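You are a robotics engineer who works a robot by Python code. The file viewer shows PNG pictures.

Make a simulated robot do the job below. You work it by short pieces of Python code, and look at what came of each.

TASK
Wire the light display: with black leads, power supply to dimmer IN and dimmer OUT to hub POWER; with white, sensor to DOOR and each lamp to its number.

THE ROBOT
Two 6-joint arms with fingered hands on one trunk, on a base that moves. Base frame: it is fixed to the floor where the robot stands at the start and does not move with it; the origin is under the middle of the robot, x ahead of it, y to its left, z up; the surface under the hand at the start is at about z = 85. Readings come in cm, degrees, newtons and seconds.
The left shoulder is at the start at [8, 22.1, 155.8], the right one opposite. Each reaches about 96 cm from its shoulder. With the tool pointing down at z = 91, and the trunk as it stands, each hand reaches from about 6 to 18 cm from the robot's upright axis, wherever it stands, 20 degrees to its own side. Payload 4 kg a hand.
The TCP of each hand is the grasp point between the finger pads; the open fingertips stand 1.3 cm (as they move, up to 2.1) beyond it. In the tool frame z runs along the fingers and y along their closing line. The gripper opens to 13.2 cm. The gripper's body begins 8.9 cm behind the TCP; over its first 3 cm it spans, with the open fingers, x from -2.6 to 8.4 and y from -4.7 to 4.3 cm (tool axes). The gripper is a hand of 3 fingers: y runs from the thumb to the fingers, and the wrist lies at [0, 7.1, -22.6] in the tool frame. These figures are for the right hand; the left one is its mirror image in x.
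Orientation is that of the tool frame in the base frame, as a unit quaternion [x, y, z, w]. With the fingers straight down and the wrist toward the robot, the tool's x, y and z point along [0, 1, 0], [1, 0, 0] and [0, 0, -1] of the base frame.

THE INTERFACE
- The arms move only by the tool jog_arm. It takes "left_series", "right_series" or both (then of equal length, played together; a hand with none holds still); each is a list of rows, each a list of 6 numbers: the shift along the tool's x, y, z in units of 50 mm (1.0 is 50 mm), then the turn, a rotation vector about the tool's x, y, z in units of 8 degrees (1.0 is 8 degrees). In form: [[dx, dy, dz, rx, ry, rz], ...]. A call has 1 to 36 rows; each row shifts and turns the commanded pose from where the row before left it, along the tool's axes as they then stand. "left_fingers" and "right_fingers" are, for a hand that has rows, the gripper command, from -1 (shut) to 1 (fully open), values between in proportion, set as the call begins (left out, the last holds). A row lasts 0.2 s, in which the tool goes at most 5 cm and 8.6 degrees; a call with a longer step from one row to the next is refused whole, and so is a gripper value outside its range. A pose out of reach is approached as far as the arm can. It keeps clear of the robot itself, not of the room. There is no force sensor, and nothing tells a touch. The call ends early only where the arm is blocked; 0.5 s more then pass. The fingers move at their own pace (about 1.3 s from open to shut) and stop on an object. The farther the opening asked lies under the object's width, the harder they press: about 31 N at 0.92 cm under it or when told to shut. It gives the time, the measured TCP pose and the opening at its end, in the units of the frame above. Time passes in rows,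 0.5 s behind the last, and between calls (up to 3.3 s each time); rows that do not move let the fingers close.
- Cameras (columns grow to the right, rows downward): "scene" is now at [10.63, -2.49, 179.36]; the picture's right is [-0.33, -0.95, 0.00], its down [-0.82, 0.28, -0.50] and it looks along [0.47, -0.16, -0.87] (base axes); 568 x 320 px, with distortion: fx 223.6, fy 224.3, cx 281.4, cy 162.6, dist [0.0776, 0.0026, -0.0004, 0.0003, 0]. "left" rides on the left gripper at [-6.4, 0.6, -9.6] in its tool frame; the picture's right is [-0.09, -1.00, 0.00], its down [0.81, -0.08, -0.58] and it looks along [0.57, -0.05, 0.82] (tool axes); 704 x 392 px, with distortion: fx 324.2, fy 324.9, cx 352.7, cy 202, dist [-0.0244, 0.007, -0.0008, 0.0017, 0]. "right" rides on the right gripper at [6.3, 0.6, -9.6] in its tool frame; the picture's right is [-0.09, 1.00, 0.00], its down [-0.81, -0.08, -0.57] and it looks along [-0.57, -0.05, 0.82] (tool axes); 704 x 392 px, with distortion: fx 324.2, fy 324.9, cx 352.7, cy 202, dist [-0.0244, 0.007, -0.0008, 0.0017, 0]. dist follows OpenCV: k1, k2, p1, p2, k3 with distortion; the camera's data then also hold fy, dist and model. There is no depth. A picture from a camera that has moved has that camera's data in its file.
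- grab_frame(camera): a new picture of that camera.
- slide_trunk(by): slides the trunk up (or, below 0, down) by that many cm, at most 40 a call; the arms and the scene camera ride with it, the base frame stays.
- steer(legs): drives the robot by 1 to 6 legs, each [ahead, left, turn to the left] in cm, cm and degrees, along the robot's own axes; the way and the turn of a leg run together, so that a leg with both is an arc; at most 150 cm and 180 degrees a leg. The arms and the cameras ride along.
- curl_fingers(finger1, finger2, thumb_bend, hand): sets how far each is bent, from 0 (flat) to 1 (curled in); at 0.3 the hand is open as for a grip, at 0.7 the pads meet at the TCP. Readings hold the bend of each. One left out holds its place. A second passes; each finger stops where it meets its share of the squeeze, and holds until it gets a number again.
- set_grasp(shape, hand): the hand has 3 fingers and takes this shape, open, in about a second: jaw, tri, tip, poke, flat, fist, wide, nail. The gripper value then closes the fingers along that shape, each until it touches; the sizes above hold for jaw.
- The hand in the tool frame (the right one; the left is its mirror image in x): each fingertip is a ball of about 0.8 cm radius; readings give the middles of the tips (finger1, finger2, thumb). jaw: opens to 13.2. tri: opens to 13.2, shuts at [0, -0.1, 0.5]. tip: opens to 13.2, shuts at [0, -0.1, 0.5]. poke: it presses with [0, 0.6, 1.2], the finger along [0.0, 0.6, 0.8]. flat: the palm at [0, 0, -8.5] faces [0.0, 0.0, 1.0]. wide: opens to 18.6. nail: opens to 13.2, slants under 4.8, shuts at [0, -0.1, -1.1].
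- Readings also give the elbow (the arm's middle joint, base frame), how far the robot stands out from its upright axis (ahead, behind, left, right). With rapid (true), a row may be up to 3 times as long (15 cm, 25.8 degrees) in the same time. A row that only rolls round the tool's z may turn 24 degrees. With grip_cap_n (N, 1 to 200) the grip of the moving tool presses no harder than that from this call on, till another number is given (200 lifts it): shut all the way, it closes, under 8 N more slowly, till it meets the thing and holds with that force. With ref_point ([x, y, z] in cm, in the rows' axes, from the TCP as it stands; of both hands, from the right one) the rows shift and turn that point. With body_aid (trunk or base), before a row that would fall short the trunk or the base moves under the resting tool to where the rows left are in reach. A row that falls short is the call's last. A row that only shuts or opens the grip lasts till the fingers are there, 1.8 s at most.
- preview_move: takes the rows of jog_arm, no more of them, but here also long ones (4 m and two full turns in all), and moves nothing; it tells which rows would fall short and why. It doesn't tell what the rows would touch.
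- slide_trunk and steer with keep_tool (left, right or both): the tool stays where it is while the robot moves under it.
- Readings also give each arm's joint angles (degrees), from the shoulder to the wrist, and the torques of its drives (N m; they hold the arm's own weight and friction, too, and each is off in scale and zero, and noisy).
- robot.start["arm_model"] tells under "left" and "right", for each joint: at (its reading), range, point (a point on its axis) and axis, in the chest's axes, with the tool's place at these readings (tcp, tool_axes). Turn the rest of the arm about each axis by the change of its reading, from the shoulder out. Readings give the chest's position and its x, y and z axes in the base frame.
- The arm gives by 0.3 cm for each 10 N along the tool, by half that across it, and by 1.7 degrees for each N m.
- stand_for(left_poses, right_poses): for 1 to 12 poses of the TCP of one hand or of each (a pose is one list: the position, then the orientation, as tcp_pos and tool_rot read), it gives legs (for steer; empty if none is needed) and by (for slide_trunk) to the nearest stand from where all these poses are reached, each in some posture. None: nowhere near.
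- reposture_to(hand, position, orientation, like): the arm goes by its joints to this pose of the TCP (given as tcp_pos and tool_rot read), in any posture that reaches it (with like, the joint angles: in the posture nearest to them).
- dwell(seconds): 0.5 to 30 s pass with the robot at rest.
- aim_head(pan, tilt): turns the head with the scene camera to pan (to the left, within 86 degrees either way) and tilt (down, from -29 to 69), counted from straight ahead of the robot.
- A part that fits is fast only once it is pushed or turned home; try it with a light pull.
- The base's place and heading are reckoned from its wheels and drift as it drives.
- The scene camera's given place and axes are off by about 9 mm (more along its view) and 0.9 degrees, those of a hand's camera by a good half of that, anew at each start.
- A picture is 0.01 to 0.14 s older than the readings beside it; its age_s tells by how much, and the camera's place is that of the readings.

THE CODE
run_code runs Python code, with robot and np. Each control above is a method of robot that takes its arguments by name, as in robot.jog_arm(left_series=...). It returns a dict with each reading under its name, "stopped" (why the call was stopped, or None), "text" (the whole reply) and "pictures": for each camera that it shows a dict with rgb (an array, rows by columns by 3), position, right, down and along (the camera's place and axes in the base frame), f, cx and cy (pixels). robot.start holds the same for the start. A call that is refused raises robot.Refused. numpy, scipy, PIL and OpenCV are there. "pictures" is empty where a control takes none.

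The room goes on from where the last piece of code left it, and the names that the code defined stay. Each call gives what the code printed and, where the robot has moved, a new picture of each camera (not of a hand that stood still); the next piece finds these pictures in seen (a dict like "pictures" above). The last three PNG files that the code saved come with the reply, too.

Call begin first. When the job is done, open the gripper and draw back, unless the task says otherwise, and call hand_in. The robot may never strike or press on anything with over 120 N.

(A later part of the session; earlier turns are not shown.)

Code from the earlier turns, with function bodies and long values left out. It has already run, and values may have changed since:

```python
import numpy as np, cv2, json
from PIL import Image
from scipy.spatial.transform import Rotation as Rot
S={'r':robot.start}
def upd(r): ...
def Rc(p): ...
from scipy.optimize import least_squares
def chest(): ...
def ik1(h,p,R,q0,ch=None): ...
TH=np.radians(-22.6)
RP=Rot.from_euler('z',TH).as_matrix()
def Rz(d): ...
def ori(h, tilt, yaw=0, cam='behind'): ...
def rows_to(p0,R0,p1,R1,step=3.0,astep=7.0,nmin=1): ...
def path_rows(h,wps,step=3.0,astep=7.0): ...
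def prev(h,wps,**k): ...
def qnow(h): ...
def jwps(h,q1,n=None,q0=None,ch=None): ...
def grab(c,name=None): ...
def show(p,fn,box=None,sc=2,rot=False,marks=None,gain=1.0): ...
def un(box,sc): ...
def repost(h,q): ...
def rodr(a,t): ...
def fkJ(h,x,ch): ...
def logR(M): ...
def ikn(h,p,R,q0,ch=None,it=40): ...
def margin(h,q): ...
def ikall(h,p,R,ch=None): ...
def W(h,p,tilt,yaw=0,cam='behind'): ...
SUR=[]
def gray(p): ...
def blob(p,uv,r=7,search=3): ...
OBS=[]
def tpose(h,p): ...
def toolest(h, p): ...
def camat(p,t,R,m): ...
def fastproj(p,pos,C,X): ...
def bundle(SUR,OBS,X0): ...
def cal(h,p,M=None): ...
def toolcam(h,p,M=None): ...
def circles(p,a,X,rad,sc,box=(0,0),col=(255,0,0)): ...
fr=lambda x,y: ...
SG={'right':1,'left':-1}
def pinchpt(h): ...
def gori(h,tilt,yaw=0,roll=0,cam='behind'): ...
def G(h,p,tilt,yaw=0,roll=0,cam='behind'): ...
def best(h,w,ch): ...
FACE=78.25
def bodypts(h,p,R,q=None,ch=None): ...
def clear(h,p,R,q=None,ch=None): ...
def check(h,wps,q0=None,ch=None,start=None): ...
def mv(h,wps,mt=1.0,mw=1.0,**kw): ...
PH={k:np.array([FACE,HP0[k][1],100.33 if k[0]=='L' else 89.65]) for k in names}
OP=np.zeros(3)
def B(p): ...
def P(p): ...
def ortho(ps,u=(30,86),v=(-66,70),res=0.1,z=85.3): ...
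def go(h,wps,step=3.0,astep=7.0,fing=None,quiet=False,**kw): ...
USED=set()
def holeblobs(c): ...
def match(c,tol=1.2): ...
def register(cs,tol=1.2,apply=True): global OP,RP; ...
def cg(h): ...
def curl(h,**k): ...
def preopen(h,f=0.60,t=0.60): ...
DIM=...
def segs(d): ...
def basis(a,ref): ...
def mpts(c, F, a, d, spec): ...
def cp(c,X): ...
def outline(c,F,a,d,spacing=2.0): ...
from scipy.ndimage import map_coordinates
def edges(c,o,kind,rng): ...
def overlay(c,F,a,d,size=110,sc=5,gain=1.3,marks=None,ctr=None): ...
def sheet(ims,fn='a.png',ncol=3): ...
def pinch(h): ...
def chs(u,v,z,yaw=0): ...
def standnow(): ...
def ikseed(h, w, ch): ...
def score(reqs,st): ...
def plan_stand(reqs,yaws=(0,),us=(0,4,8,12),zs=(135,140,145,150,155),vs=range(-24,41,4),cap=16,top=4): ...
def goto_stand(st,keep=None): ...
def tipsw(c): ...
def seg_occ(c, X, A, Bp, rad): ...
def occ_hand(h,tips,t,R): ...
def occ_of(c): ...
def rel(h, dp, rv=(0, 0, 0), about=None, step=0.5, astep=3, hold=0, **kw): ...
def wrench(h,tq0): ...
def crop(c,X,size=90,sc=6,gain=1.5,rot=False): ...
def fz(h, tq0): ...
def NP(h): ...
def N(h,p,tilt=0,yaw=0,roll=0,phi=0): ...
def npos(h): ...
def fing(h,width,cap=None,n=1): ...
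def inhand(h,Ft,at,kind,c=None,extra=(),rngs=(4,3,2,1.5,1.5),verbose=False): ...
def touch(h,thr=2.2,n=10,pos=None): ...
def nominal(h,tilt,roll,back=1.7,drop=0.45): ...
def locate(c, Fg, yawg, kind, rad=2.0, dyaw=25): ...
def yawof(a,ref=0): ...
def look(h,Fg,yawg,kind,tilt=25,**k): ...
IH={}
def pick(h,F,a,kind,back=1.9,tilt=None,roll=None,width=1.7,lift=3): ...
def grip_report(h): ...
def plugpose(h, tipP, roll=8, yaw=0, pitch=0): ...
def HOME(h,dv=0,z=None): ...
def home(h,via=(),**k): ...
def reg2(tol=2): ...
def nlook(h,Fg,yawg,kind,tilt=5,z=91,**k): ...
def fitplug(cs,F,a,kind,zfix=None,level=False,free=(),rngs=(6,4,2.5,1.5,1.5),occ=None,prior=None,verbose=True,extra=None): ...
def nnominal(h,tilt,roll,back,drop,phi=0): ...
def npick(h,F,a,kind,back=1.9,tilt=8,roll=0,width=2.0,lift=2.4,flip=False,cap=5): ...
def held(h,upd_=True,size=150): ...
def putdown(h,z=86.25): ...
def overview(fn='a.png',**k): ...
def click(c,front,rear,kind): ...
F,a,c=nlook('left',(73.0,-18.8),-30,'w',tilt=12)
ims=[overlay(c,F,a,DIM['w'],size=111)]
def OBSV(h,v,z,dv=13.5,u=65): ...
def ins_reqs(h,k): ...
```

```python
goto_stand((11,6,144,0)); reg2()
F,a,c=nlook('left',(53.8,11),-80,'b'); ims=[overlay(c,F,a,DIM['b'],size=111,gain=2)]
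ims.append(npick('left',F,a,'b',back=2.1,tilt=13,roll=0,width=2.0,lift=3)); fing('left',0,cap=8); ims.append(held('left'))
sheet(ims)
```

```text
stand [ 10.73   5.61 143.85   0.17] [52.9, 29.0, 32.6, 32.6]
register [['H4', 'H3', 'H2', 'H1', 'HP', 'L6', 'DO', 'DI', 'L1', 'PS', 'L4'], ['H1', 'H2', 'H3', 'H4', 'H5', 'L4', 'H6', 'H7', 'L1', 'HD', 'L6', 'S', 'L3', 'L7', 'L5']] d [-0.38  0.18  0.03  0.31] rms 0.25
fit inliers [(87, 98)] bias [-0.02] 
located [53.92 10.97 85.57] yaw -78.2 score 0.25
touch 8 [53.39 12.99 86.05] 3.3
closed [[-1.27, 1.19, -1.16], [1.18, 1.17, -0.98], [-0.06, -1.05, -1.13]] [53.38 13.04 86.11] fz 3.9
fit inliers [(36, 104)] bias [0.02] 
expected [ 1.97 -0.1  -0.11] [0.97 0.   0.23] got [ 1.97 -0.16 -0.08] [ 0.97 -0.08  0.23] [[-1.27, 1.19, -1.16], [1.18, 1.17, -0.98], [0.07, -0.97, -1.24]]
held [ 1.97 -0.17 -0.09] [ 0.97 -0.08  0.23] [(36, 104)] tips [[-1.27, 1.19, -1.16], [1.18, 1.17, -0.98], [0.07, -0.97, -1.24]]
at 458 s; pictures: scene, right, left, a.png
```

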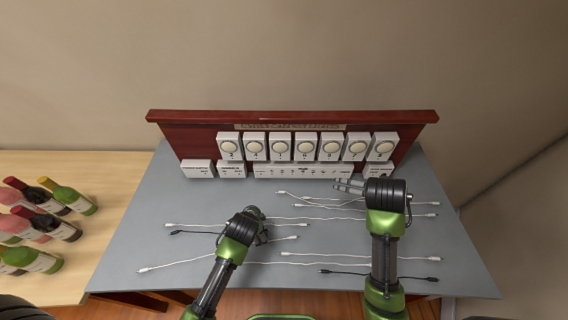

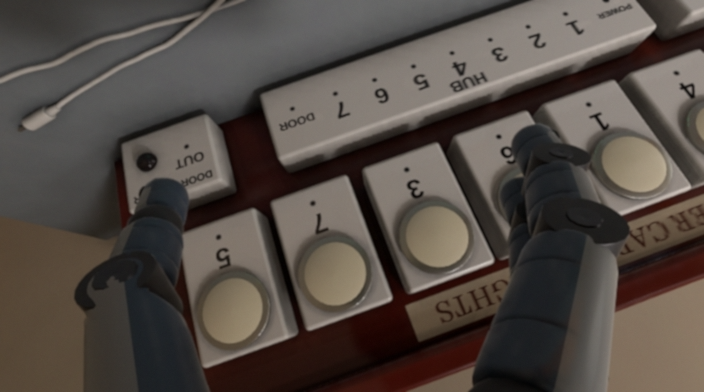

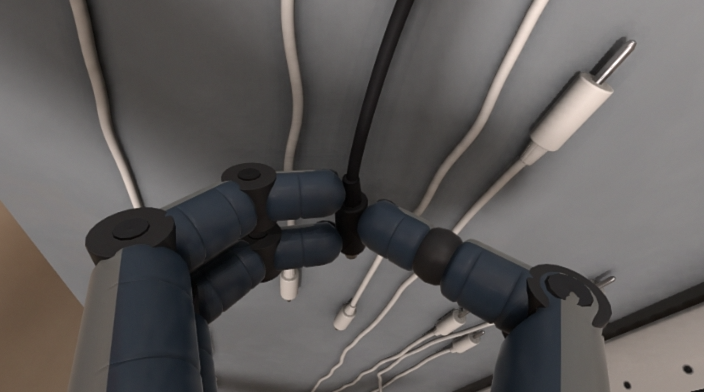

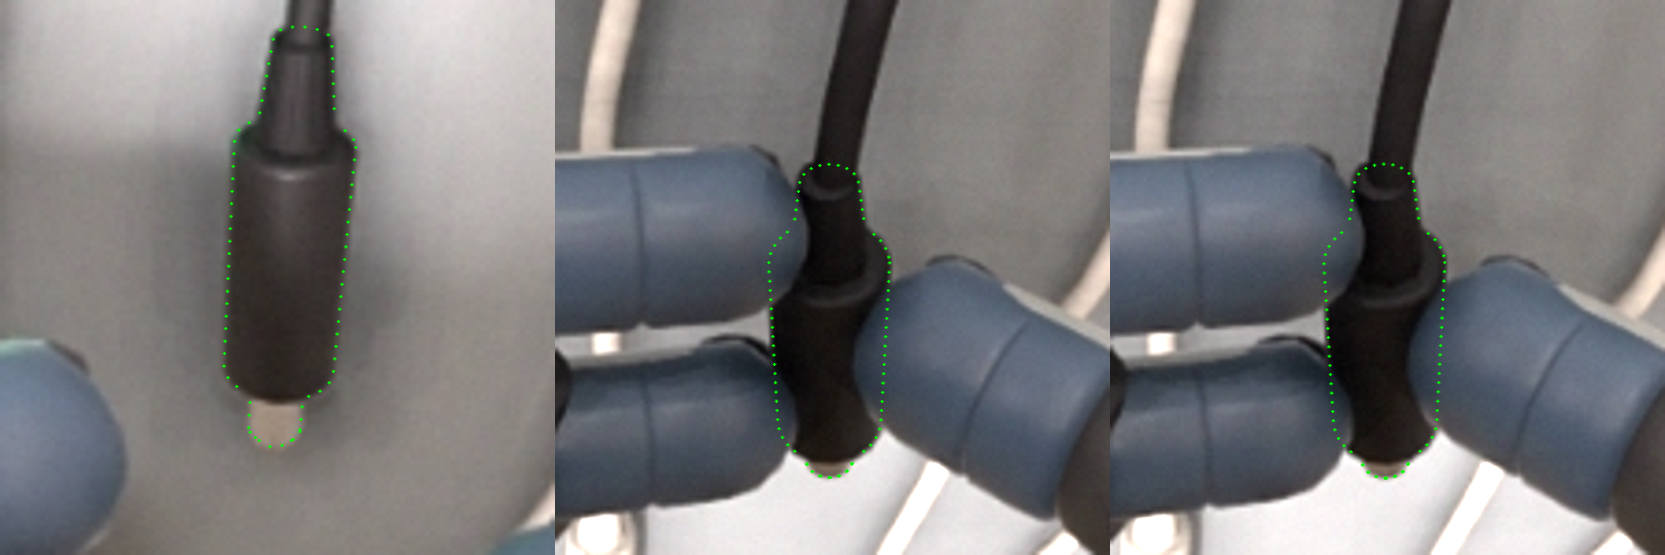

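```python
w=[N('left',(55,20,100),20,-70),N('left',(58,38,111),45,-55)]
print(check('left',w)); mv('left',w,step=1.5,astep=4)
upd(robot.slide_trunk(by=13)); print(npos('left'),standnow()); im=held('left'); sheet([im])
```

```text
{'margin': 11.3, 'jump': 6.1, 'err': 0.0, 'minq6': 65, 'table': 5.05, 'wall': 14.43, 'q': array([  37. ,   -0.9,    0. ,  132.5,   34.3,  -84. , -152.9])}
left pinch at [ 58.21  37.19 109.5 ] err [-0.18 -0.25  0.03] ang 0.4 q [37, -2, 0, 134, 34, -84, -153]
[ 57.99  37.85 123.94] [ 11.07   5.71 156.81  -0.14]
held [ 1.83 -0.22 -0.28] [ 0.97 -0.09  0.24] [(37, 106)] tips [[-1.25, 1.1, -1.07], [1.18, 1.17, -0.98], [0.07, -0.97, -1.24]]
at 467 s; pictures: scene, right, left, a.png
```

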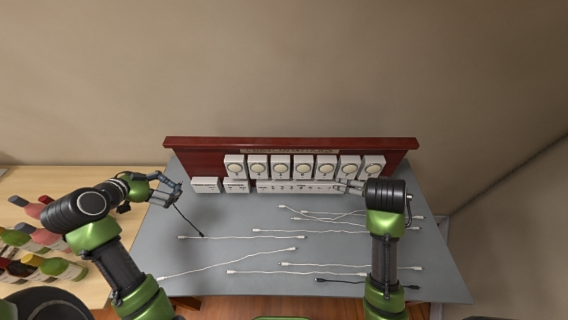

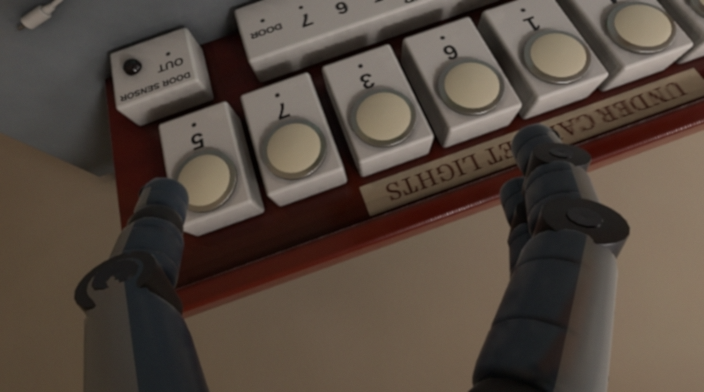

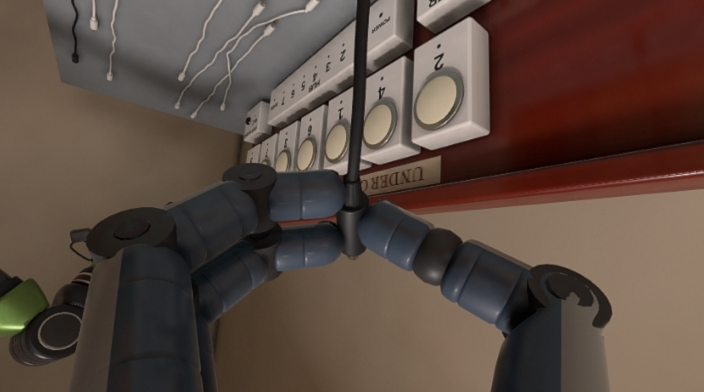

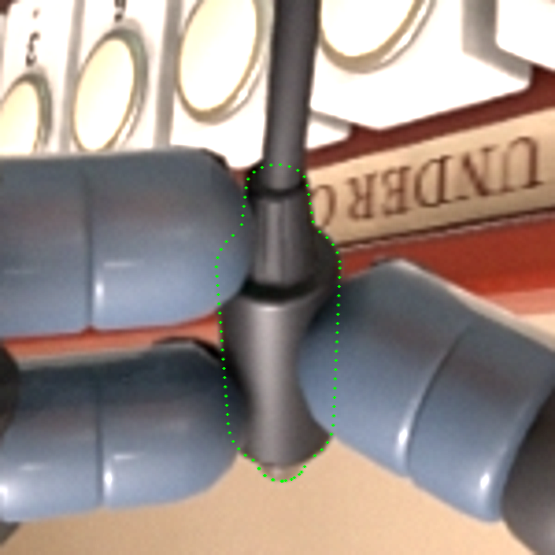

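```python
w=[N('left',(67,19,124),45,-55)]; mv('left',w,step=1.0,astep=4); upd(robot.dwell(seconds=2))
w=[N('left',(67,20,121),45,-55),N('left',(67,29,113),40,-45),N('left',(67,39,102),25,-25),N('left',(67,42,97),15,-10)]
print(check('left',w)); mv('left',w,step=1.0,astep=4); sheet([held('left')],'b.png'); overview(u=(36,84),v=(-20,66),res=0.08)
```

```text
left pinch at [ 67.35  18.19 122.42] err [-0.04 -0.25 -0.05] ang 0.3 q [-1, 2, 0, 129, 4, -74, -126]
{'margin': 20.1, 'jump': 5.5, 'err': 0.0, 'minq6': 58, 'table': 10.83, 'wall': 6.31, 'q': array([ 11.3,   6.6,   0. ,  85.7, -34.9, -67.4, -99.2])}
left pinch at [66.77 42.22 95.51] err [-0.06  0.19  0.18] ang 0.3 q [12, 6, 0, 87, -35, -68, -100]
held [ 2.06 -0.29  0.08] [ 0.97 -0.09  0.23] [(33, 103)] tips [[-1.25, 1.1, -1.07], [1.19, 0.99, -0.94], [0.07, -0.97, -1.24]]
at 486 s; pictures: scene, left, b.png, a.png
```

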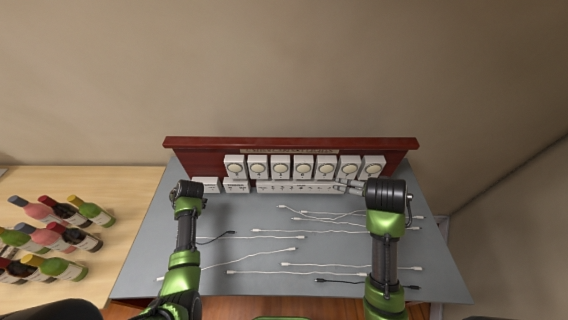

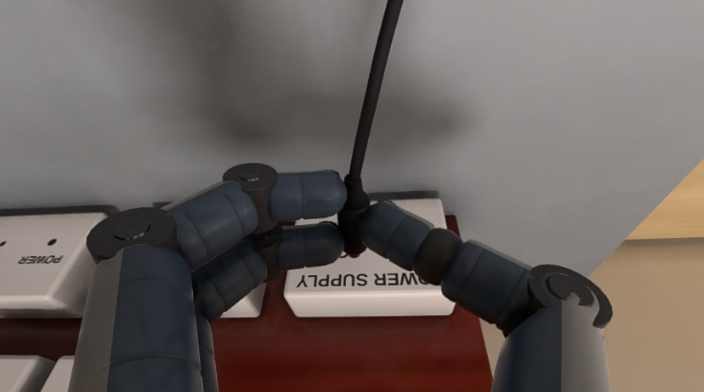

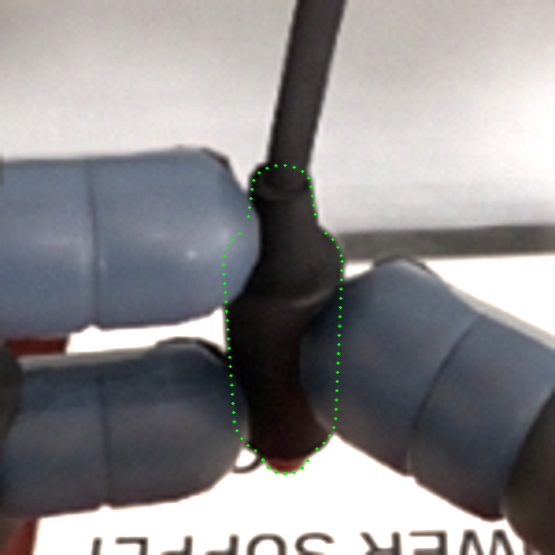

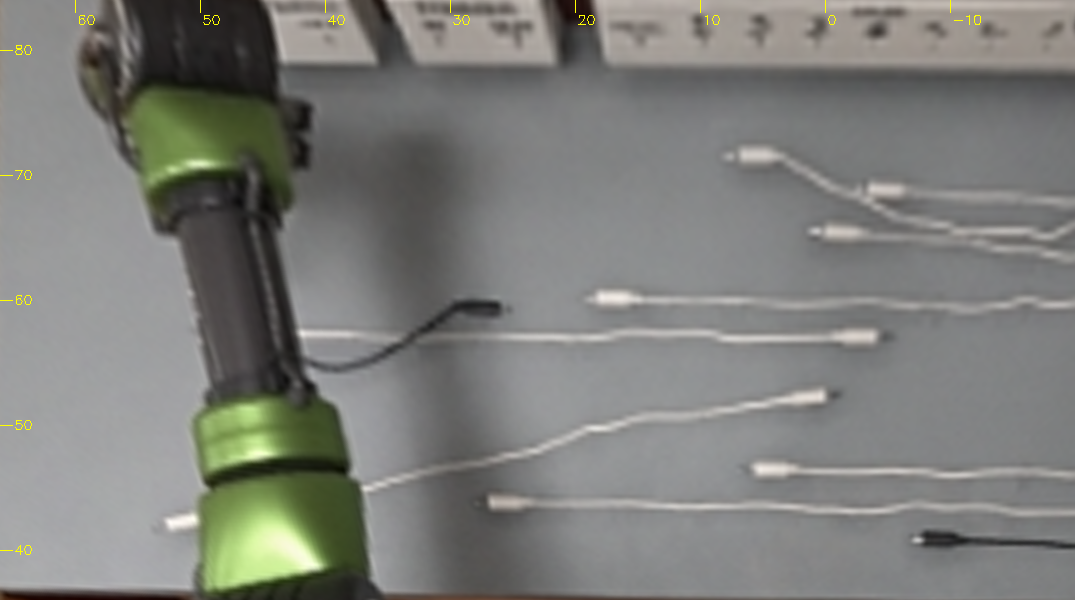

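```python
def plugpose(h,tipP,roll=0,yaw=0,pitch=0):
    Ft,at,kind=IH[h]; R0=RP.T@N(h,(0,0,0),12,yaw,roll)[1]; want=Rz(yaw)@np.array([np.cos(np.radians(pitch)),0,np.sin(np.radians(pitch))]); cur=R0@at
    ax=np.cross(cur,want); R=Rot.from_rotvec(ax/(np.linalg.norm(ax)+1e-12)*np.arcsin(min(1,np.linalg.norm(ax)))).as_matrix()@R0; R=RP@R
    return (B(tipP)-R@(Ft+at*DIM[kind]['pl']),R)
mv('right',[HOME('right',z=117)],quiet=True)
goto_stand((12,17,150,0),keep='left'); print(npos('left'),pinch('right'))
register([cg('right')],tol=2)
w=[plugpose('left',PH['PS']+[-4.5,0,0.5])]; print(check('left',w)); mv('left',w,step=1.5,astep=4)
w=[OBSV('right',39.2,89.65)]; print(check('right',w)); mv('right',w)
cr=cg('right'); Ft,at,kind=IH['left']
Ft2,at2,c,Fw,aw=inhand('left',Ft,at,kind,extra=[cr],verbose=True,rngs=(5,4,3,2,1.5)); print(Ft2,at2)
register([c],apply=False);register([cr],apply=False)
sheet([overlay(c,Fw,aw,DIM[kind],gain=2),overlay(cr,Fw,aw,DIM[kind],gain=1.6,size=55,sc=10)])
```

```text
stand [ 11.99  16.8  150.13  -0.12] [57.2, 29.0, 32.4, 32.6]
[66.83 41.95 97.14] [ 62.12  -7.42 110.22]
register [['H1', 'H2', 'H3', 'L2', 'H4', 'H5', 'L4', 'H6', 'H7', 'L1', 'HD', 'L6', 'S', 'L3', 'L5']] d [ 0.12 -0.03  0.08 -0.04] rms 0.18
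{'margin': 29.8, 'jump': 7.5, 'err': 0.0, 'minq6': 83, 'table': 4.7, 'wall': 4.49, 'q': array([ -7.9,  12.3,   0. ,  79.5, -41. , -82.9, -80.5])}
left pinch at [70.39 39.25 89.11] err [ 0.09  0.07 -0.06] ang 0.4 q [-8, 12, 0, 81, -41, -83, -80]
{'margin': 15.3, 'jump': 4.8, 'err': 0.0, 'minq6': 43, 'table': 8.65, 'wall': 5.48, 'q': array([ -31.3,    0.8,    0. ,   94.9,  -20. ,  -43.4, -101. ])}
right pinch at [64.86 25.63 94.91] err [-0.12  0.08 -0.  ] ang 0.3 q [-32, 0, 0, 96, -21, -44, -100]
fit inliers [(23, 95), (1, 54)] bias [-0.03 -0.01] 
[ 1.84 -0.26 -0.01] [ 0.95 -0.09  0.31]
register [['PS']] d [-0.17  0.05 -0.01  0.  ] rms 0.00
register [['DO', 'DI', 'PS']] d [-0.35  0.06 -0.07  0.13] rms 0.02
at 497 s; pictures: scene, right, left, a.png
```

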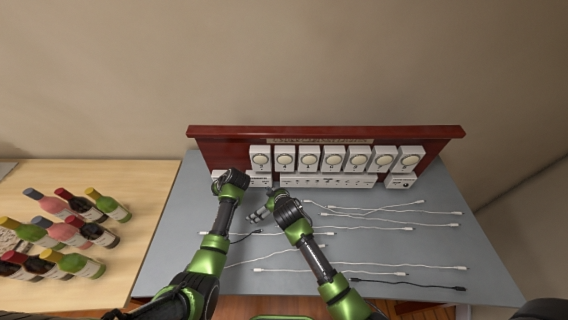

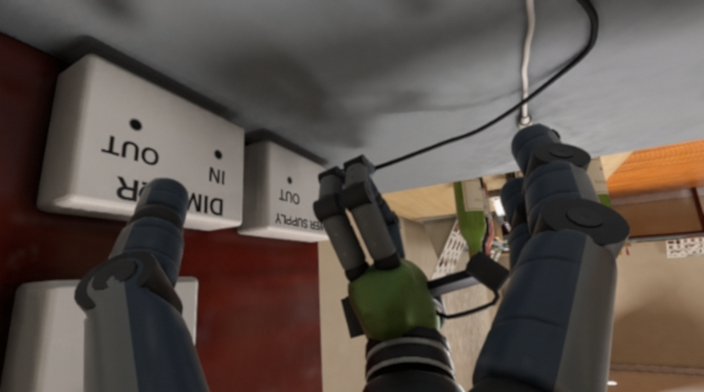

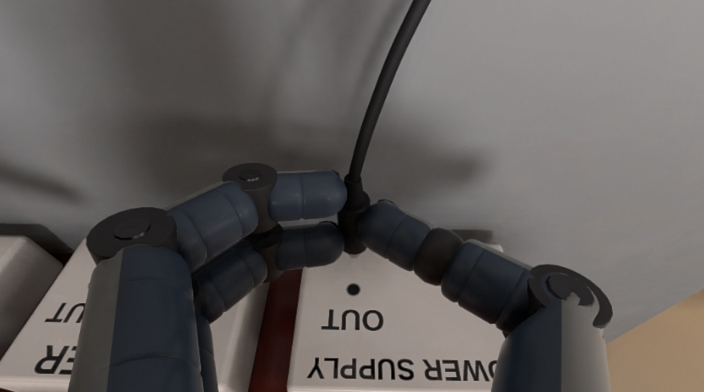

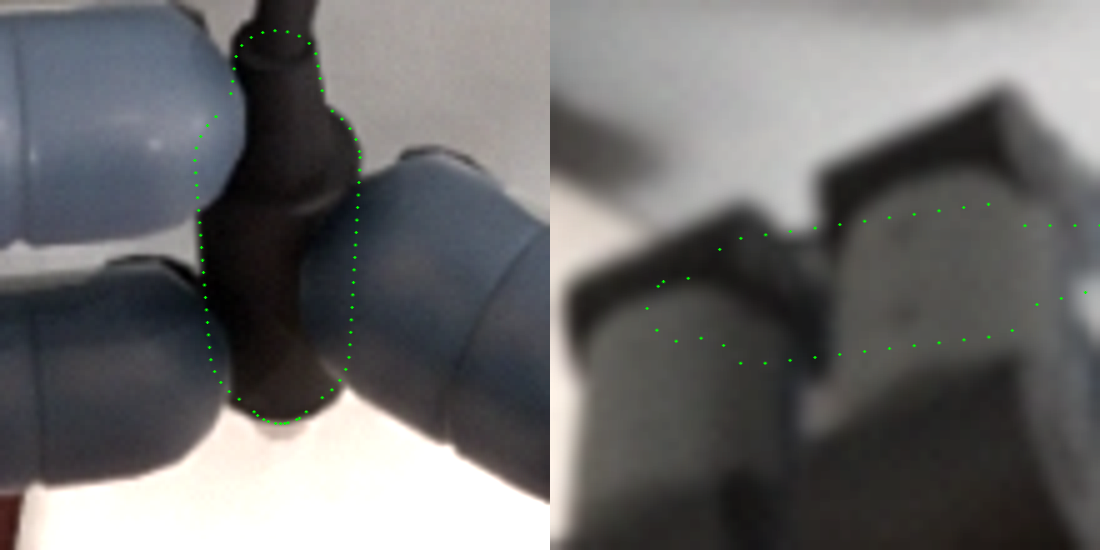

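```python
def OBSV(h,v,z,dv=11,u=68.8,yaw=80): return W(h,(u,v-SG[h]*dv,z+4.5),45,yaw*SG[h])
fing('right',6)
w=[OBSV('right',39.2,89.65)]; print(check('right',w)); mv('right',w)
cr=cg('right'); Ft,at,kind=IH['left']
Ft2,at2,c,Fw,aw=inhand('left',Ft,at,kind,extra=[cr],verbose=True,rngs=(5,4,3,2,1.5)); print(Ft2,at2,P(cr['position']))
register([c],apply=False);register([cr],apply=False)
sheet([overlay(c,Fw,aw,DIM[kind],gain=2),overlay(cr,Fw,aw,DIM[kind],gain=1.6,size=55,sc=10)])
```

```text
{'margin': 41.0, 'jump': 11.5, 'err': 0.0, 'minq6': 33, 'table': 7.17, 'wall': 3.53, 'q': array([ -25.7,    9.4,    0. ,   80.8,    7. ,  -33.4, -131. ])}
right pinch at [69.05 28.05 93.38] err [ 0.23 -0.04 -0.03] ang 0.2 q [-26, 9, 0, 82, 7, -34, -131]
fit inliers [(22, 94), (4, 66)] bias [-0.04  0.  ] 
[ 1.79 -0.27 -0.07] [ 0.94 -0.09  0.32] [65.66 16.18 96.81]
register [['PS']] d [-0.08  0.06 -0.    0.  ] rms 0.00
register [['DO', 'DI']] d [-0.34 -0.01 -0.03  0.02] rms 0.00
at 500 s; pictures: scene, right, a.png
```

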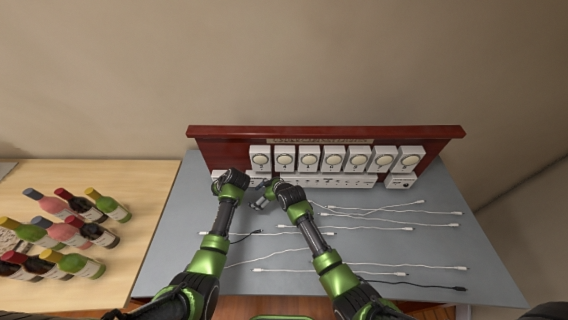

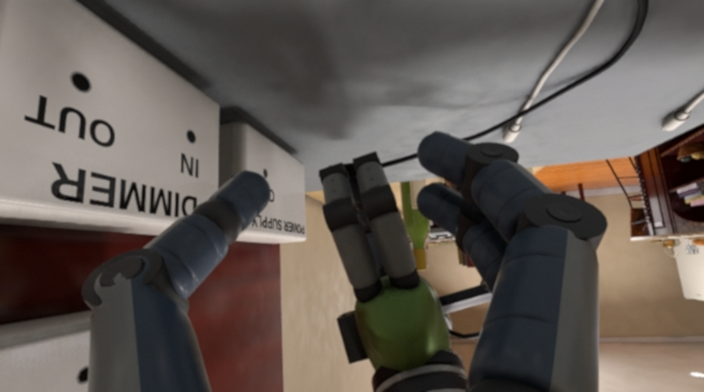

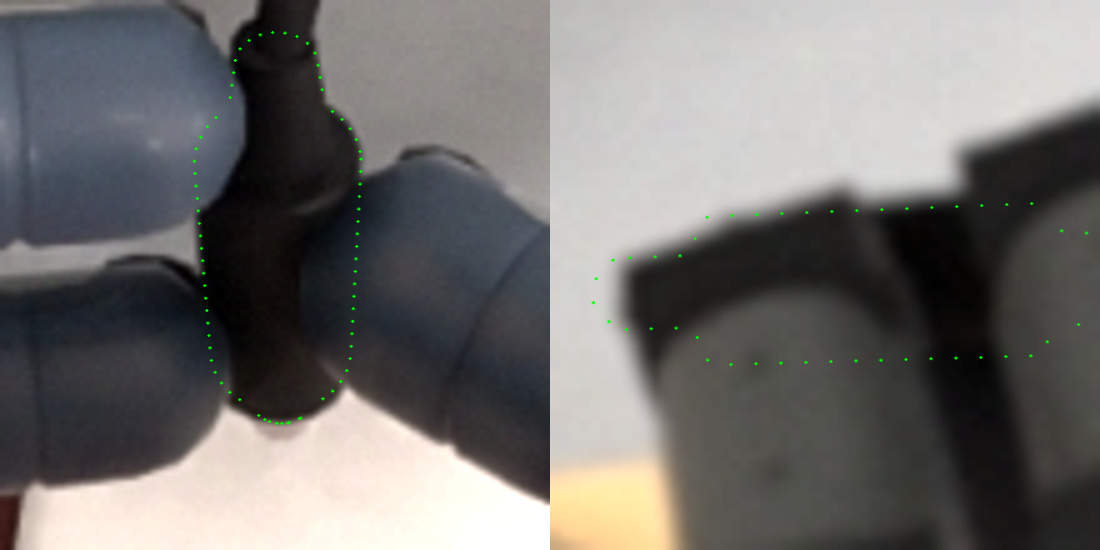

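```python
w=[plugpose('left',PH['PS']+[-7.5,-2,2.5],yaw=-45)]; print(check('left',w)); mv('left',w,step=1.5,astep=4)
cr=cg('right'); Ft,at,kind=IH['left']
Ft2,at2,c,Fw,aw=inhand('left',Ft,at,kind,extra=[cr],verbose=True,rngs=(5,4,3,2,1.5)); print(Ft2,at2,P(cr['position']))
register([c],apply=False);register([cr],apply=False)
sheet([overlay(c,Fw,aw,DIM[kind],gain=2),overlay(cr,Fw,aw,DIM[kind],gain=1.6,size=55,sc=10),crop(cr,Fw,size=55,sc=10,gain=1.6)])
```

```text
{'margin': 36.1, 'jump': 8.6, 'err': 0.0, 'minq6': 60, 'table': 4.94, 'wall': 4.38, 'q': array([  -0. ,    3.1,    0. ,   94.3,  -18.6,  -59.6, -131.4])}
left pinch at [68.05 39.42 91.32] err [-0.26 -0.2   0.15] ang 0.2 q [0, 2, 0, 96, -19, -60, -131]
fit inliers [(21, 95), (21, 61)] bias [-0.05  0.06] 
[ 1.65 -0.17 -0.2 ] [ 0.94 -0.07  0.32] [65.61 16.17 96.81]
register [['DI', 'DO', 'HP', 'H1']] d [-0.06 -0.19 -0.02 -0.19] rms 0.07
register [['DO', 'DI']] d [-0.35 -0.01 -0.02  0.02] rms 0.00
at 503 s; pictures: scene, left, a.png
```

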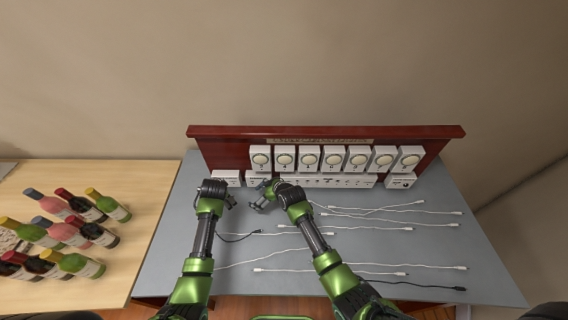

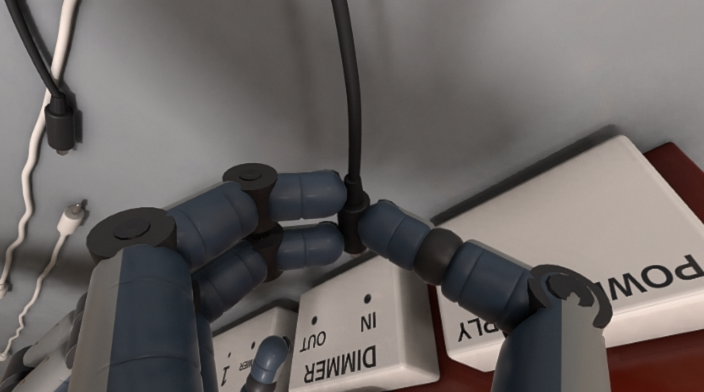

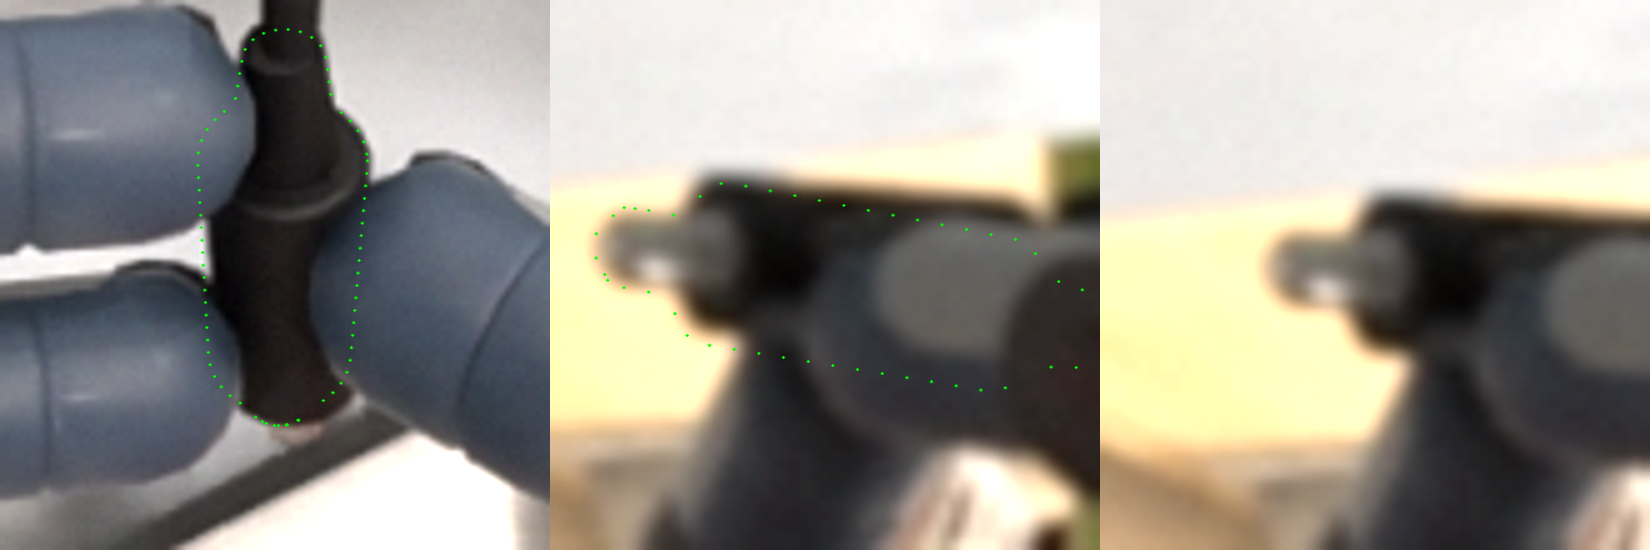

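```python
def blue_occ(c,o,X):
    if 'bl' not in c:
        f=cv2.GaussianBlur(c['rgb'].astype(np.float32),(0,0),0.8); c['bl']=(f[...,2]-f[...,0])/(f.mean(2)+12)
    sm=lambda k: map_coordinates(c['bl'],[o[:,4]+k*o[:,6],o[:,3]+k*o[:,5]],order=1,mode='nearest')
    return (np.maximum(np.maximum(sm(-1.5),sm(0.5)),sm(2.5))>0.09)
def regcam(c,sp=0.12,sa=0.15,tol=1.0,m=None):
    # camera pose corrected on the holes it sees
    m=match(c,tol) if m is None else m
    if not m: print('no holes seen'); return dict(c,m=[])
    X=np.array([B(PH[k]) for k,b in m]); uv=np.array([b for k,b in m]); C=Rc(c)
    def res(x): return np.r_[x[:3]/sp,x[3:]/sa,((fastproj(c,c['position']+RP@x[:3],Rot.from_rotvec(RP@x[3:],degrees=True).as_matrix()@C,X)-uv)/0.15).ravel()]
    s=least_squares(res,np.zeros(6)); dR=Rot.from_rotvec(RP@s.x[3:],degrees=True).as_matrix(); C2=dR@C
    q=dict(c); pos=c['position']+RP@s.x[:3]; q.update(position=pos,right=C2[:,0],down=C2[:,1],along=C2[:,2],C=C2,R=dR@c['R'],t=pos+dR@(c['t']-c['position']),m=m,dx=s.x,rms=np.sqrt((s.fun[6:]**2).mean())*.15)
    return q
def inhand2(c,Ft,at,kind,xprior=None,aprior=None,extra=(),rngs=(4,3,2,1.5,1.5),sx=0.03,sa=0.04):
    t,R=c['t'],c['R']; h=c['h']; tips=np.array(c['state'][h+'_fingertips']); caps=[]
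    for i,sy in ((0,1),(1,1),(2,-1)):
        A=tips[i]; caps.append((t+R@A,t+R@(A+np.array([0,sy*2.2,-0.2 if i<2 else -1.0])),0.85 if i<2 else 0.9))
    def occ(cc,o,X):
        if cc is c: return blue_occ(cc,o,X)
        hid=blue_occ(cc,o,X)|(o[:,0]==3)|((o[:,0]==2)&(o[:,1]<0.75))
        for A,Bp,rad in caps: hid|=seg_occ(cc,X,A,Bp,rad)
        return hid
    def prior(F,a):
        out=[]
        if xprior is not None: out.append(((R.T@(F-t))-xprior)@at/sx*0.4)
        if aprior is not None: out.append(((R.T@a)-aprior)[2]/sa*0.4)
        return out
    F,a,d=fitplug([c]+list(extra),t+R@Ft,R@at,kind,occ=occ,rngs=rngs,verbose=False,prior=prior)
    return R.T@(F-t),R.T@a,F,a
c_=regcam(c); cr_=regcam(cr); print(c_['dx'],c_['rms'],cr_['dx'],cr_['rms'])
F0=np.array([1.97,-0.16,-0.08]);a0=np.array([0.97,-0.08,0.23]);a0/=np.linalg.norm(a0)
Fa,aa,Fw,aw=inhand2(c_,F0,a0,'b',xprior=F0,aprior=a0); print('own',Fa,aa,Fa+aa*.94,S['fit']); ims=[overlay(c_,Fw,aw,DIM['b'],gain=2),overlay(cr_,Fw,aw,DIM['b'],gain=1.6,size=55,sc=10)]
Fb,ab,Fw,aw=inhand2(c_,F0,a0,'b',extra=[cr_]); print('both',Fb,ab,Fb+ab*.94,S['fit']); ims+=[overlay(c_,Fw,aw,DIM['b'],gain=2),overlay(cr_,Fw,aw,DIM['b'],gain=1.6,size=55,sc=10)]
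sheet(ims,ncol=2)
```

```text
[ 0.07  0.11 -0.04 -0.08 -0.    0.08] 0.039601288266270185 [ 0.28  0.02  0.04 -0.05 -0.07 -0.13] 0.035874776646420095
own [ 1.95 -0.3  -0.03] [ 0.96 -0.1   0.24] [ 2.85 -0.4   0.2 ] [(36, 102)]
both [ 1.83 -0.3  -0.16] [ 0.96 -0.11  0.26] [ 2.73 -0.39  0.08] [(38, 102), (19, 61)]
at 503 s; pictures: a.png
```

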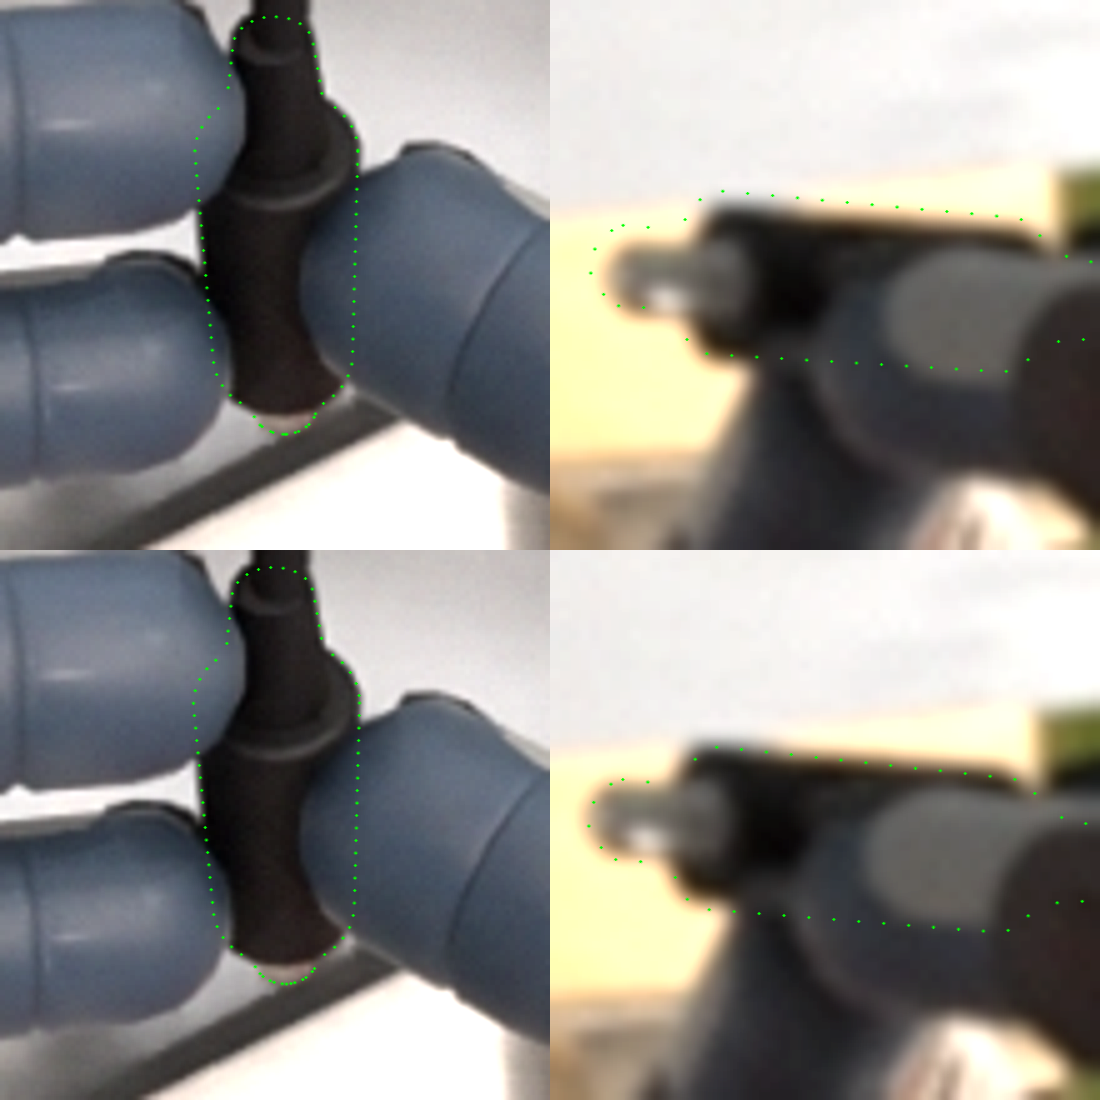

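```python
RES=0.04
def rectify(c,v0,v1,z0,z1,res=RES):
    vv,zz=np.meshgrid(np.arange(v0,v1-1e-6,-res) if v0>v1 else None,np.arange(z0,z1-1e-6,-res))
    X=np.c_[np.full(vv.size,FACE),vv.ravel(),zz.ravel()]@RP.T+OP
    uv=cp(c,X).astype(np.float32).reshape(*vv.shape,2); fr=(((X-c['position'])@c['along'])>0.55*np.linalg.norm(X-c['position'],axis=1)).reshape(vv.shape)
    H,Wd=c['rgb'].shape[:2]; ok=fr&(uv[...,0]>1)&(uv[...,0]<Wd-2)&(uv[...,1]>1)&(uv[...,1]<H-2)
    a=cv2.remap(c['rgb'].astype(np.float32),uv[...,0],uv[...,1],cv2.INTER_CUBIC); return a,ok
def darkmap(a):
    g=cv2.GaussianBlur(a.mean(2),(0,0),1.0); bg=cv2.morphologyEx(g,cv2.MORPH_CLOSE,np.ones((25,25),np.uint8)); return (bg-g)/(bg+5),bg
_sv=(RP.copy(),OP.copy()); RP=Rot.from_euler('z',TH+0.00244).as_matrix(); OP=Rot.from_euler('z',TH).as_matrix()@np.array([FACE+0.013,0,0])-RP@np.array([FACE,0,0])
V0,V1,Z0,Z1=49,-42,104.5,87.5; lay=[]
for i,(h,p) in enumerate(SUR):
    c=regcam(cal(h,p),sp=0.1,sa=0.12,m=[(k,b) for j,k,b in OBS if j==i]); a,ok=rectify(c,V0,V1,Z0,Z1); dm,bg=darkmap(a)
    bad=(~ok)|(bg<75)|(cv2.GaussianBlur((a[...,2]-a[...,0])/(a.mean(2)+12),(0,0),2)>0.06); bad=cv2.dilate(bad.astype(np.uint8),np.ones((9,9),np.uint8))>0
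    vv,zz=np.meshgrid(np.arange(V0,V1-1e-6,-RES),np.arange(Z0,Z1-1e-6,-RES)); pc=P(c['position']); D=np.sqrt((FACE-pc[0])**2+(vv-pc[1])**2+(zz-pc[2])**2)
    lay.append((dm,np.where(bad,0,((FACE-pc[0])/D**2)**5)))
RP,OP=_sv
TEX=sum(d*w for d,w in lay)/(sum(w for d,w in lay)+1e-20)
im=(255-np.clip(TEX*400,0,255)).astype(np.uint8)
Image.fromarray(np.vstack([im[:,:1137],im[:,1137:2274]])).save('a.png')
```

```text
at 503 s; pictures: a.png
```

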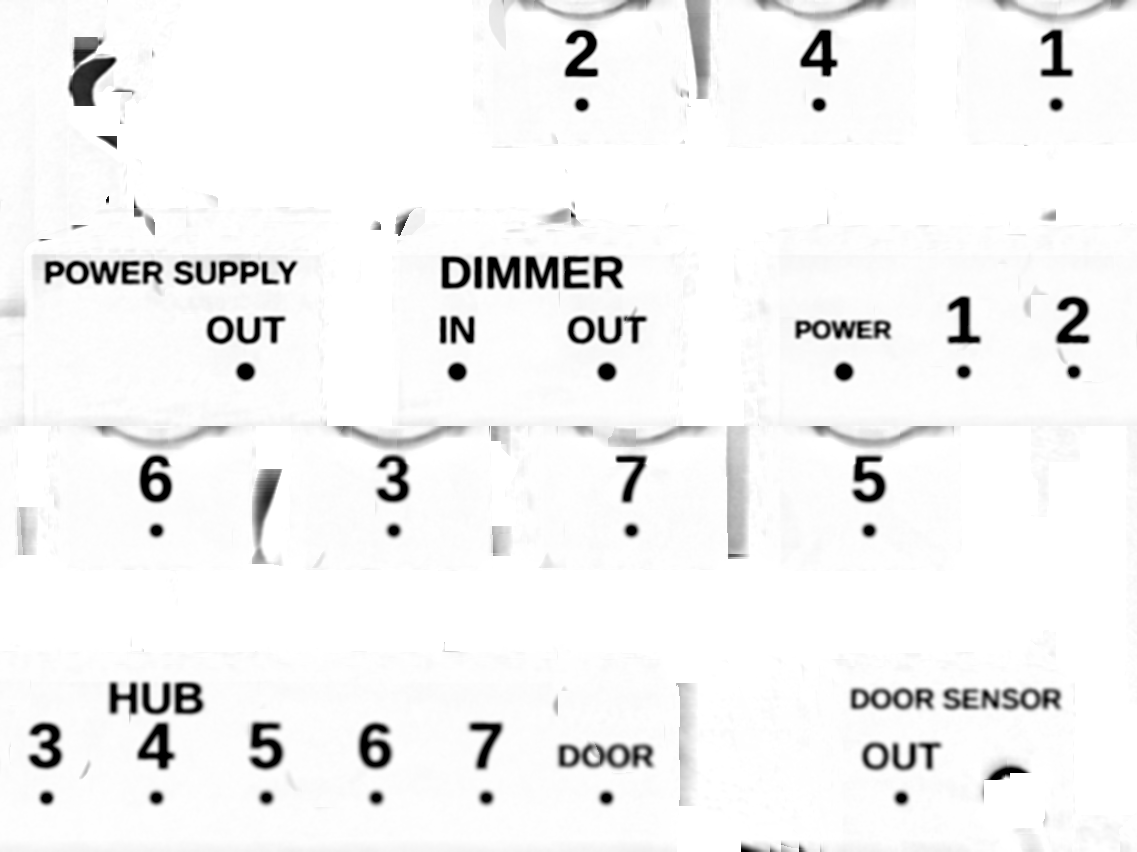

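```python
LM={}
for k,x in PH.items():
    px=int(round((V0-x[1])/RES)); py=int(round((Z0-x[2])/RES)); LM[k]=(px-16,py-16,px+17,py+17)
    if k[1:].isdigit(): LM['n'+k]=(px-24,24,px+25,83) if k[0]=='L' else (px-24,294,px+25,350)
LM.update(ps1=(40,256,168,290),ps2=(170,256,302,290),ps3=(200,311,290,350),d1=(436,251,524,294),d2=(526,251,628,294),d3=(433,311,481,350),d4=(562,311,652,350),hp=(790,314,895,344),hub=(1240,252,1345,292),hd=(1690,314,1795,346),s1=(1982,258,2067,288),s2=(2067,258,2203,288),s3=(1994,312,2082,348))
def landmarks(c,tol=0.6):
    out=[]; m=int(tol/RES); H,Wd=c['rgb'].shape[:2]
    for k,(x0,y0,x1,y1) in LM.items():
        if k in USED: continue
        ctr=np.array([FACE,V0-(x0+x1-1)/2*RES,Z0-(y0+y1-1)/2*RES]); X=B(ctr); d=X-c['position']; L=np.linalg.norm(d)
        if d@c['along']<0.6*L or d@RP[:,0]<0.3*L or L>50: continue
        uv=cp(c,X)[0]
        if not(4<uv[0]<Wd-4 and 4<uv[1]<H-4): continue
        e=m+10; a,ok=rectify(c,V0-(x0-e)*RES,V0-(x1+e-1)*RES,Z0-(y0-e)*RES,Z0-(y1+e-1)*RES); dm,bg=darkmap(a); dm=(dm*ok)[10:-10,10:-10].astype(np.float32)
        r=cv2.matchTemplate(dm,TEX[y0:y1,x0:x1].astype(np.float32),cv2.TM_CCOEFF_NORMED); j,i=np.unravel_index(r.argmax(),r.shape)
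        if r[j,i]<0.88 or min(i,j)<1 or i>=r.shape[1]-1 or j>=r.shape[0]-1 or not ok[10+j:10+j+y1-y0,10+i:10+i+x1-x0].all(): continue
        if dm[j:j+y1-y0,i:i+x1-x0].max()<0.25: continue
        di=0.5*(r[j,i-1]-r[j,i+1])/(r[j,i-1]-2*r[j,i]+r[j,i+1]); dj=0.5*(r[j-1,i]-r[j+1,i])/(r[j-1,i]-2*r[j,i]+r[j+1,i])
        out.append((k,ctr,cp(c,B(ctr-[0,(i+di-m)*RES,(j+dj-m)*RES]))[0]))
    return out
def regcam2(c,sp=0.2,sa=0.2,tol=0.7):
    q=c; C=Rc(c)
    for it in range(2):
        m=landmarks(q,tol if it==0 else 0.25)
        if not m: print('no landmarks'); return dict(c,m=[],dx=np.zeros(6),rms=9)
        X=np.array([B(x) for k,x,b in m]); uv=np.array([b for k,x,b in m])
        def err(x): return (fastproj(c,c['position']+RP@x[:3],Rot.from_rotvec(RP@x[3:],degrees=True).as_matrix()@C,X)-uv).ravel()
        def res(x):
            e=err(x)/0.2; return np.r_[x[:3]/sp,x[3:]/sa,np.sign(e)*np.sqrt(8*(np.sqrt(1+e*e/4)-1))]
        s=least_squares(res,np.zeros(6)); dR=Rot.from_rotvec(RP@s.x[3:],degrees=True).as_matrix(); C2=dR@C
        q=dict(c); pos=c['position']+RP@s.x[:3]; q.update(position=pos,right=C2[:,0],down=C2[:,1],along=C2[:,2],C=C2,R=dR@c['R'],t=pos+dR@(c['t']-c['position']),m=[k for k,_,_ in m],dx=s.x,rms=np.sqrt((err(s.x)**2).mean()))
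    return q
def register(cs,tol=1.2,apply=True):
    global RP,OP
    for it in range(2):
        ms=[landmarks(c,tol if it==0 else 0.5) for c in cs]
        if sum(map(len,ms))<2: print('register: too few'); return
        piv=B(np.mean([x for m in ms for k,x,b in m],0))
        def res(x):
            out=[x/np.array([1,1,.15,.3])*0.3]
            for c,m in zip(cs,ms):
                if m: X=(np.array([B(x_) for k,x_,b in m])-piv)@Rz(x[3]).T+piv+RP@x[:3]; out.append((cp(c,X)-np.array([b for k,x_,b in m])).ravel())
            return np.concatenate(out)
        s=least_squares(res,np.zeros(4),loss='soft_l1',f_scale=0.7); x=s.x
        if it==0: print('register n',[len(m) for m in ms],'d',x,'rms %.2f'%np.sqrt((s.fun[4:]**2).mean()))
        if not apply: return x
        OP=Rz(x[3])@(OP-piv)+piv+RP@np.array([x[0],x[1],0]); RP=Rz(x[3])@RP
for cc in (c,cr):
    q=regcam2(cal(cc['h'],grab(cc['h']))); print(q['m'],q['dx'],q['rms'])
c_=regcam2(cg('left'));cr_=regcam2(cg('right'))
Fb,ab,Fw,aw=inhand2(c_,F0,a0,'b',extra=[cr_]); print('both',Fb,ab,Fb+ab*.94,S['fit'])
IH['left']=(Fb,ab,'b'); IHP={'left':(Fb,ab)}
def measure(h,k,fit=True):
    c=regcam2(cg(h)); Ft,at,kind=IH[h]
    if fit: Ft,at,Fw,aw=inhand2(c,Ft,at,kind,xprior=IHP[h][0],aprior=IHP[h][1],rngs=(3,2,1.5),sx=0.015)
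    tip=P(c['t']+c['R']@(Ft+at*DIM[kind]['pl'])); ax=(c['R']@at)@RP; e=tip-PH[k]
    print('tip-hole',e,'yaw %.1f pitch %.1f'%(np.degrees(np.arctan2(ax[1],ax[0])),np.degrees(np.arcsin(ax[2]))),'tipT',Ft+at*DIM[kind]['pl'],S['fit'],'lm',len(c['m']),'rms %.2f'%c['rms'],'dx',c['dx'][:3])
    im=overlay(c,c['t']+c['R']@Ft,c['R']@at,DIM[kind],size=130,sc=4,gain=1.5 if kind=='b' else 1.1,ctr=(352,225),marks=cp(c,B(PH[k])))
    return e,ax,im,c,(Ft,at)
mv('left',[plugpose('left',PH['PS']+[-5,0,1]),plugpose('left',PH['PS']+[-2,0,0])],step=1,astep=4)
e,ax,im,c,_=measure('left','PS'); sheet([im])
```

```text
['DI', 'DO', 'H1', 'nH1', 'HP', 'd1', 'd2', 'd3', 'd4'] [ 0.    0.09 -0.06 -0.03 -0.19  0.12] 0.12633877449166386
['DI', 'DO', 'PS', 'd2', 'd3', 'd4'] [ 0.24 -0.   -0.02 -0.04 -0.34 -0.11] 0.1725873447804088
both [ 1.84 -0.29 -0.14] [ 0.96 -0.1   0.26] [ 2.75 -0.39  0.1 ] [(36, 101), (19, 61)]
left pinch at [73.17 39.29 88.39] err [ 0.08  0.12 -0.05] ang 0.5 q [-7, 15, 0, 74, -42, -79, -79]
tip-hole [-1.85 -0.06 -0.28] yaw -0.8 pitch -3.3 tipT [ 2.7  -0.37  0.28] [(33, 95)] lm 4 rms 0.11 dx [ 0.07 -0.11 -0.02]
at 507 s; pictures: scene, left, a.png
```

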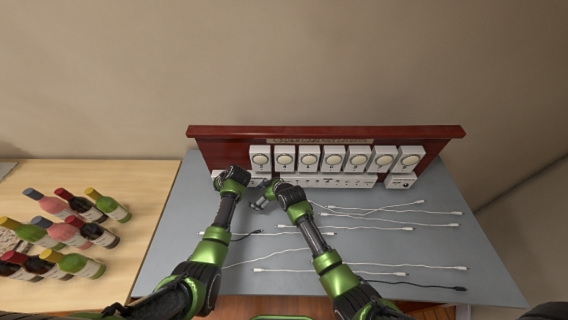

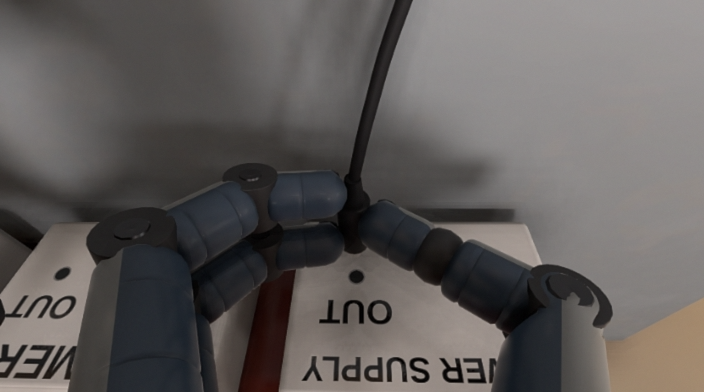

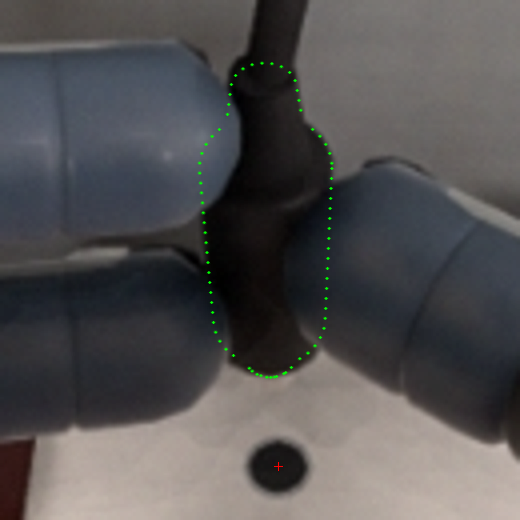

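```python
def outline(c,F,a,d,spacing=2.0):
    th=np.linspace(0,2*np.pi,72,endpoint=False); hulls=[];out=[]; behind=(F-c['position'])@a>0
    for i in range(4):
        spec=np.array([(i,f,t) for f in (0,1) for t in th]); uv=cp(c,mpts(c,F,a,d,spec))
        idx=cv2.convexHull(uv.astype(np.float32),returnPoints=False).ravel(); hulls.append((spec[idx],uv[idx],uv[idx].astype(np.float32)))
    ins=lambda m,x: cv2.pointPolygonTest(hulls[m][2],(float(x[0]),float(x[1])),True)
    for i,(sp,uv,_) in enumerate(hulls):
        ce=uv.mean(0);acc=0
        for j in range(len(uv)):
            k=(j+1)%len(uv); e=uv[k]-uv[j]; L=np.linalg.norm(e)
            if L<1e-6: continue
            n=np.array([e[1],-e[0]])/L; n*=np.sign(n@(uv[j]-ce)); dth=(sp[k,2]-sp[j,2]+np.pi)%(2*np.pi)-np.pi
            while acc<L:
                w=acc/L; x=uv[j]+e*w; acc+=spacing
                if i<2 and (ins(1-i,x)>0.1 or ins(2,x)>(-4.0 if behind else -1)): continue
                if i==2 and (ins(3,x)>-1 or (not behind and max(ins(0,x),ins(1,x))>-1)): continue
                if i==3 and ins(2,x)>-1: continue
                out.append((i,sp[j,1]+(sp[k,1]-sp[j,1])*w,sp[j,2]+dth*w,*x,*n))
            acc-=L
    return np.array(out)
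Fb,ab,Fw,aw=inhand2(c_,F0,a0,'b',extra=[cr_]); print('both',Fb,ab,Fb+ab*.94,S['fit'])
ims=[overlay(c_,Fw,aw,DIM['b'],gain=2,size=130,sc=4,ctr=(352,225))]
IH['left']=(Fb,ab,'b'); IHP={'left':(Fb,ab)}
e,ax,im,c,_=measure('left','PS'); sheet(ims+[im])
```

```text
both [ 1.84 -0.29 -0.14] [ 0.96 -0.1   0.26] [ 2.74 -0.39  0.11] [(34, 94), (19, 61)]
tip-hole [-1.85 -0.05 -0.14] yaw -0.6 pitch -0.8 tipT [ 2.74 -0.38  0.14] [(36, 93)] lm 4 rms 0.11 dx [ 0.06 -0.11 -0.02]
at 507 s; pictures: a.png
```

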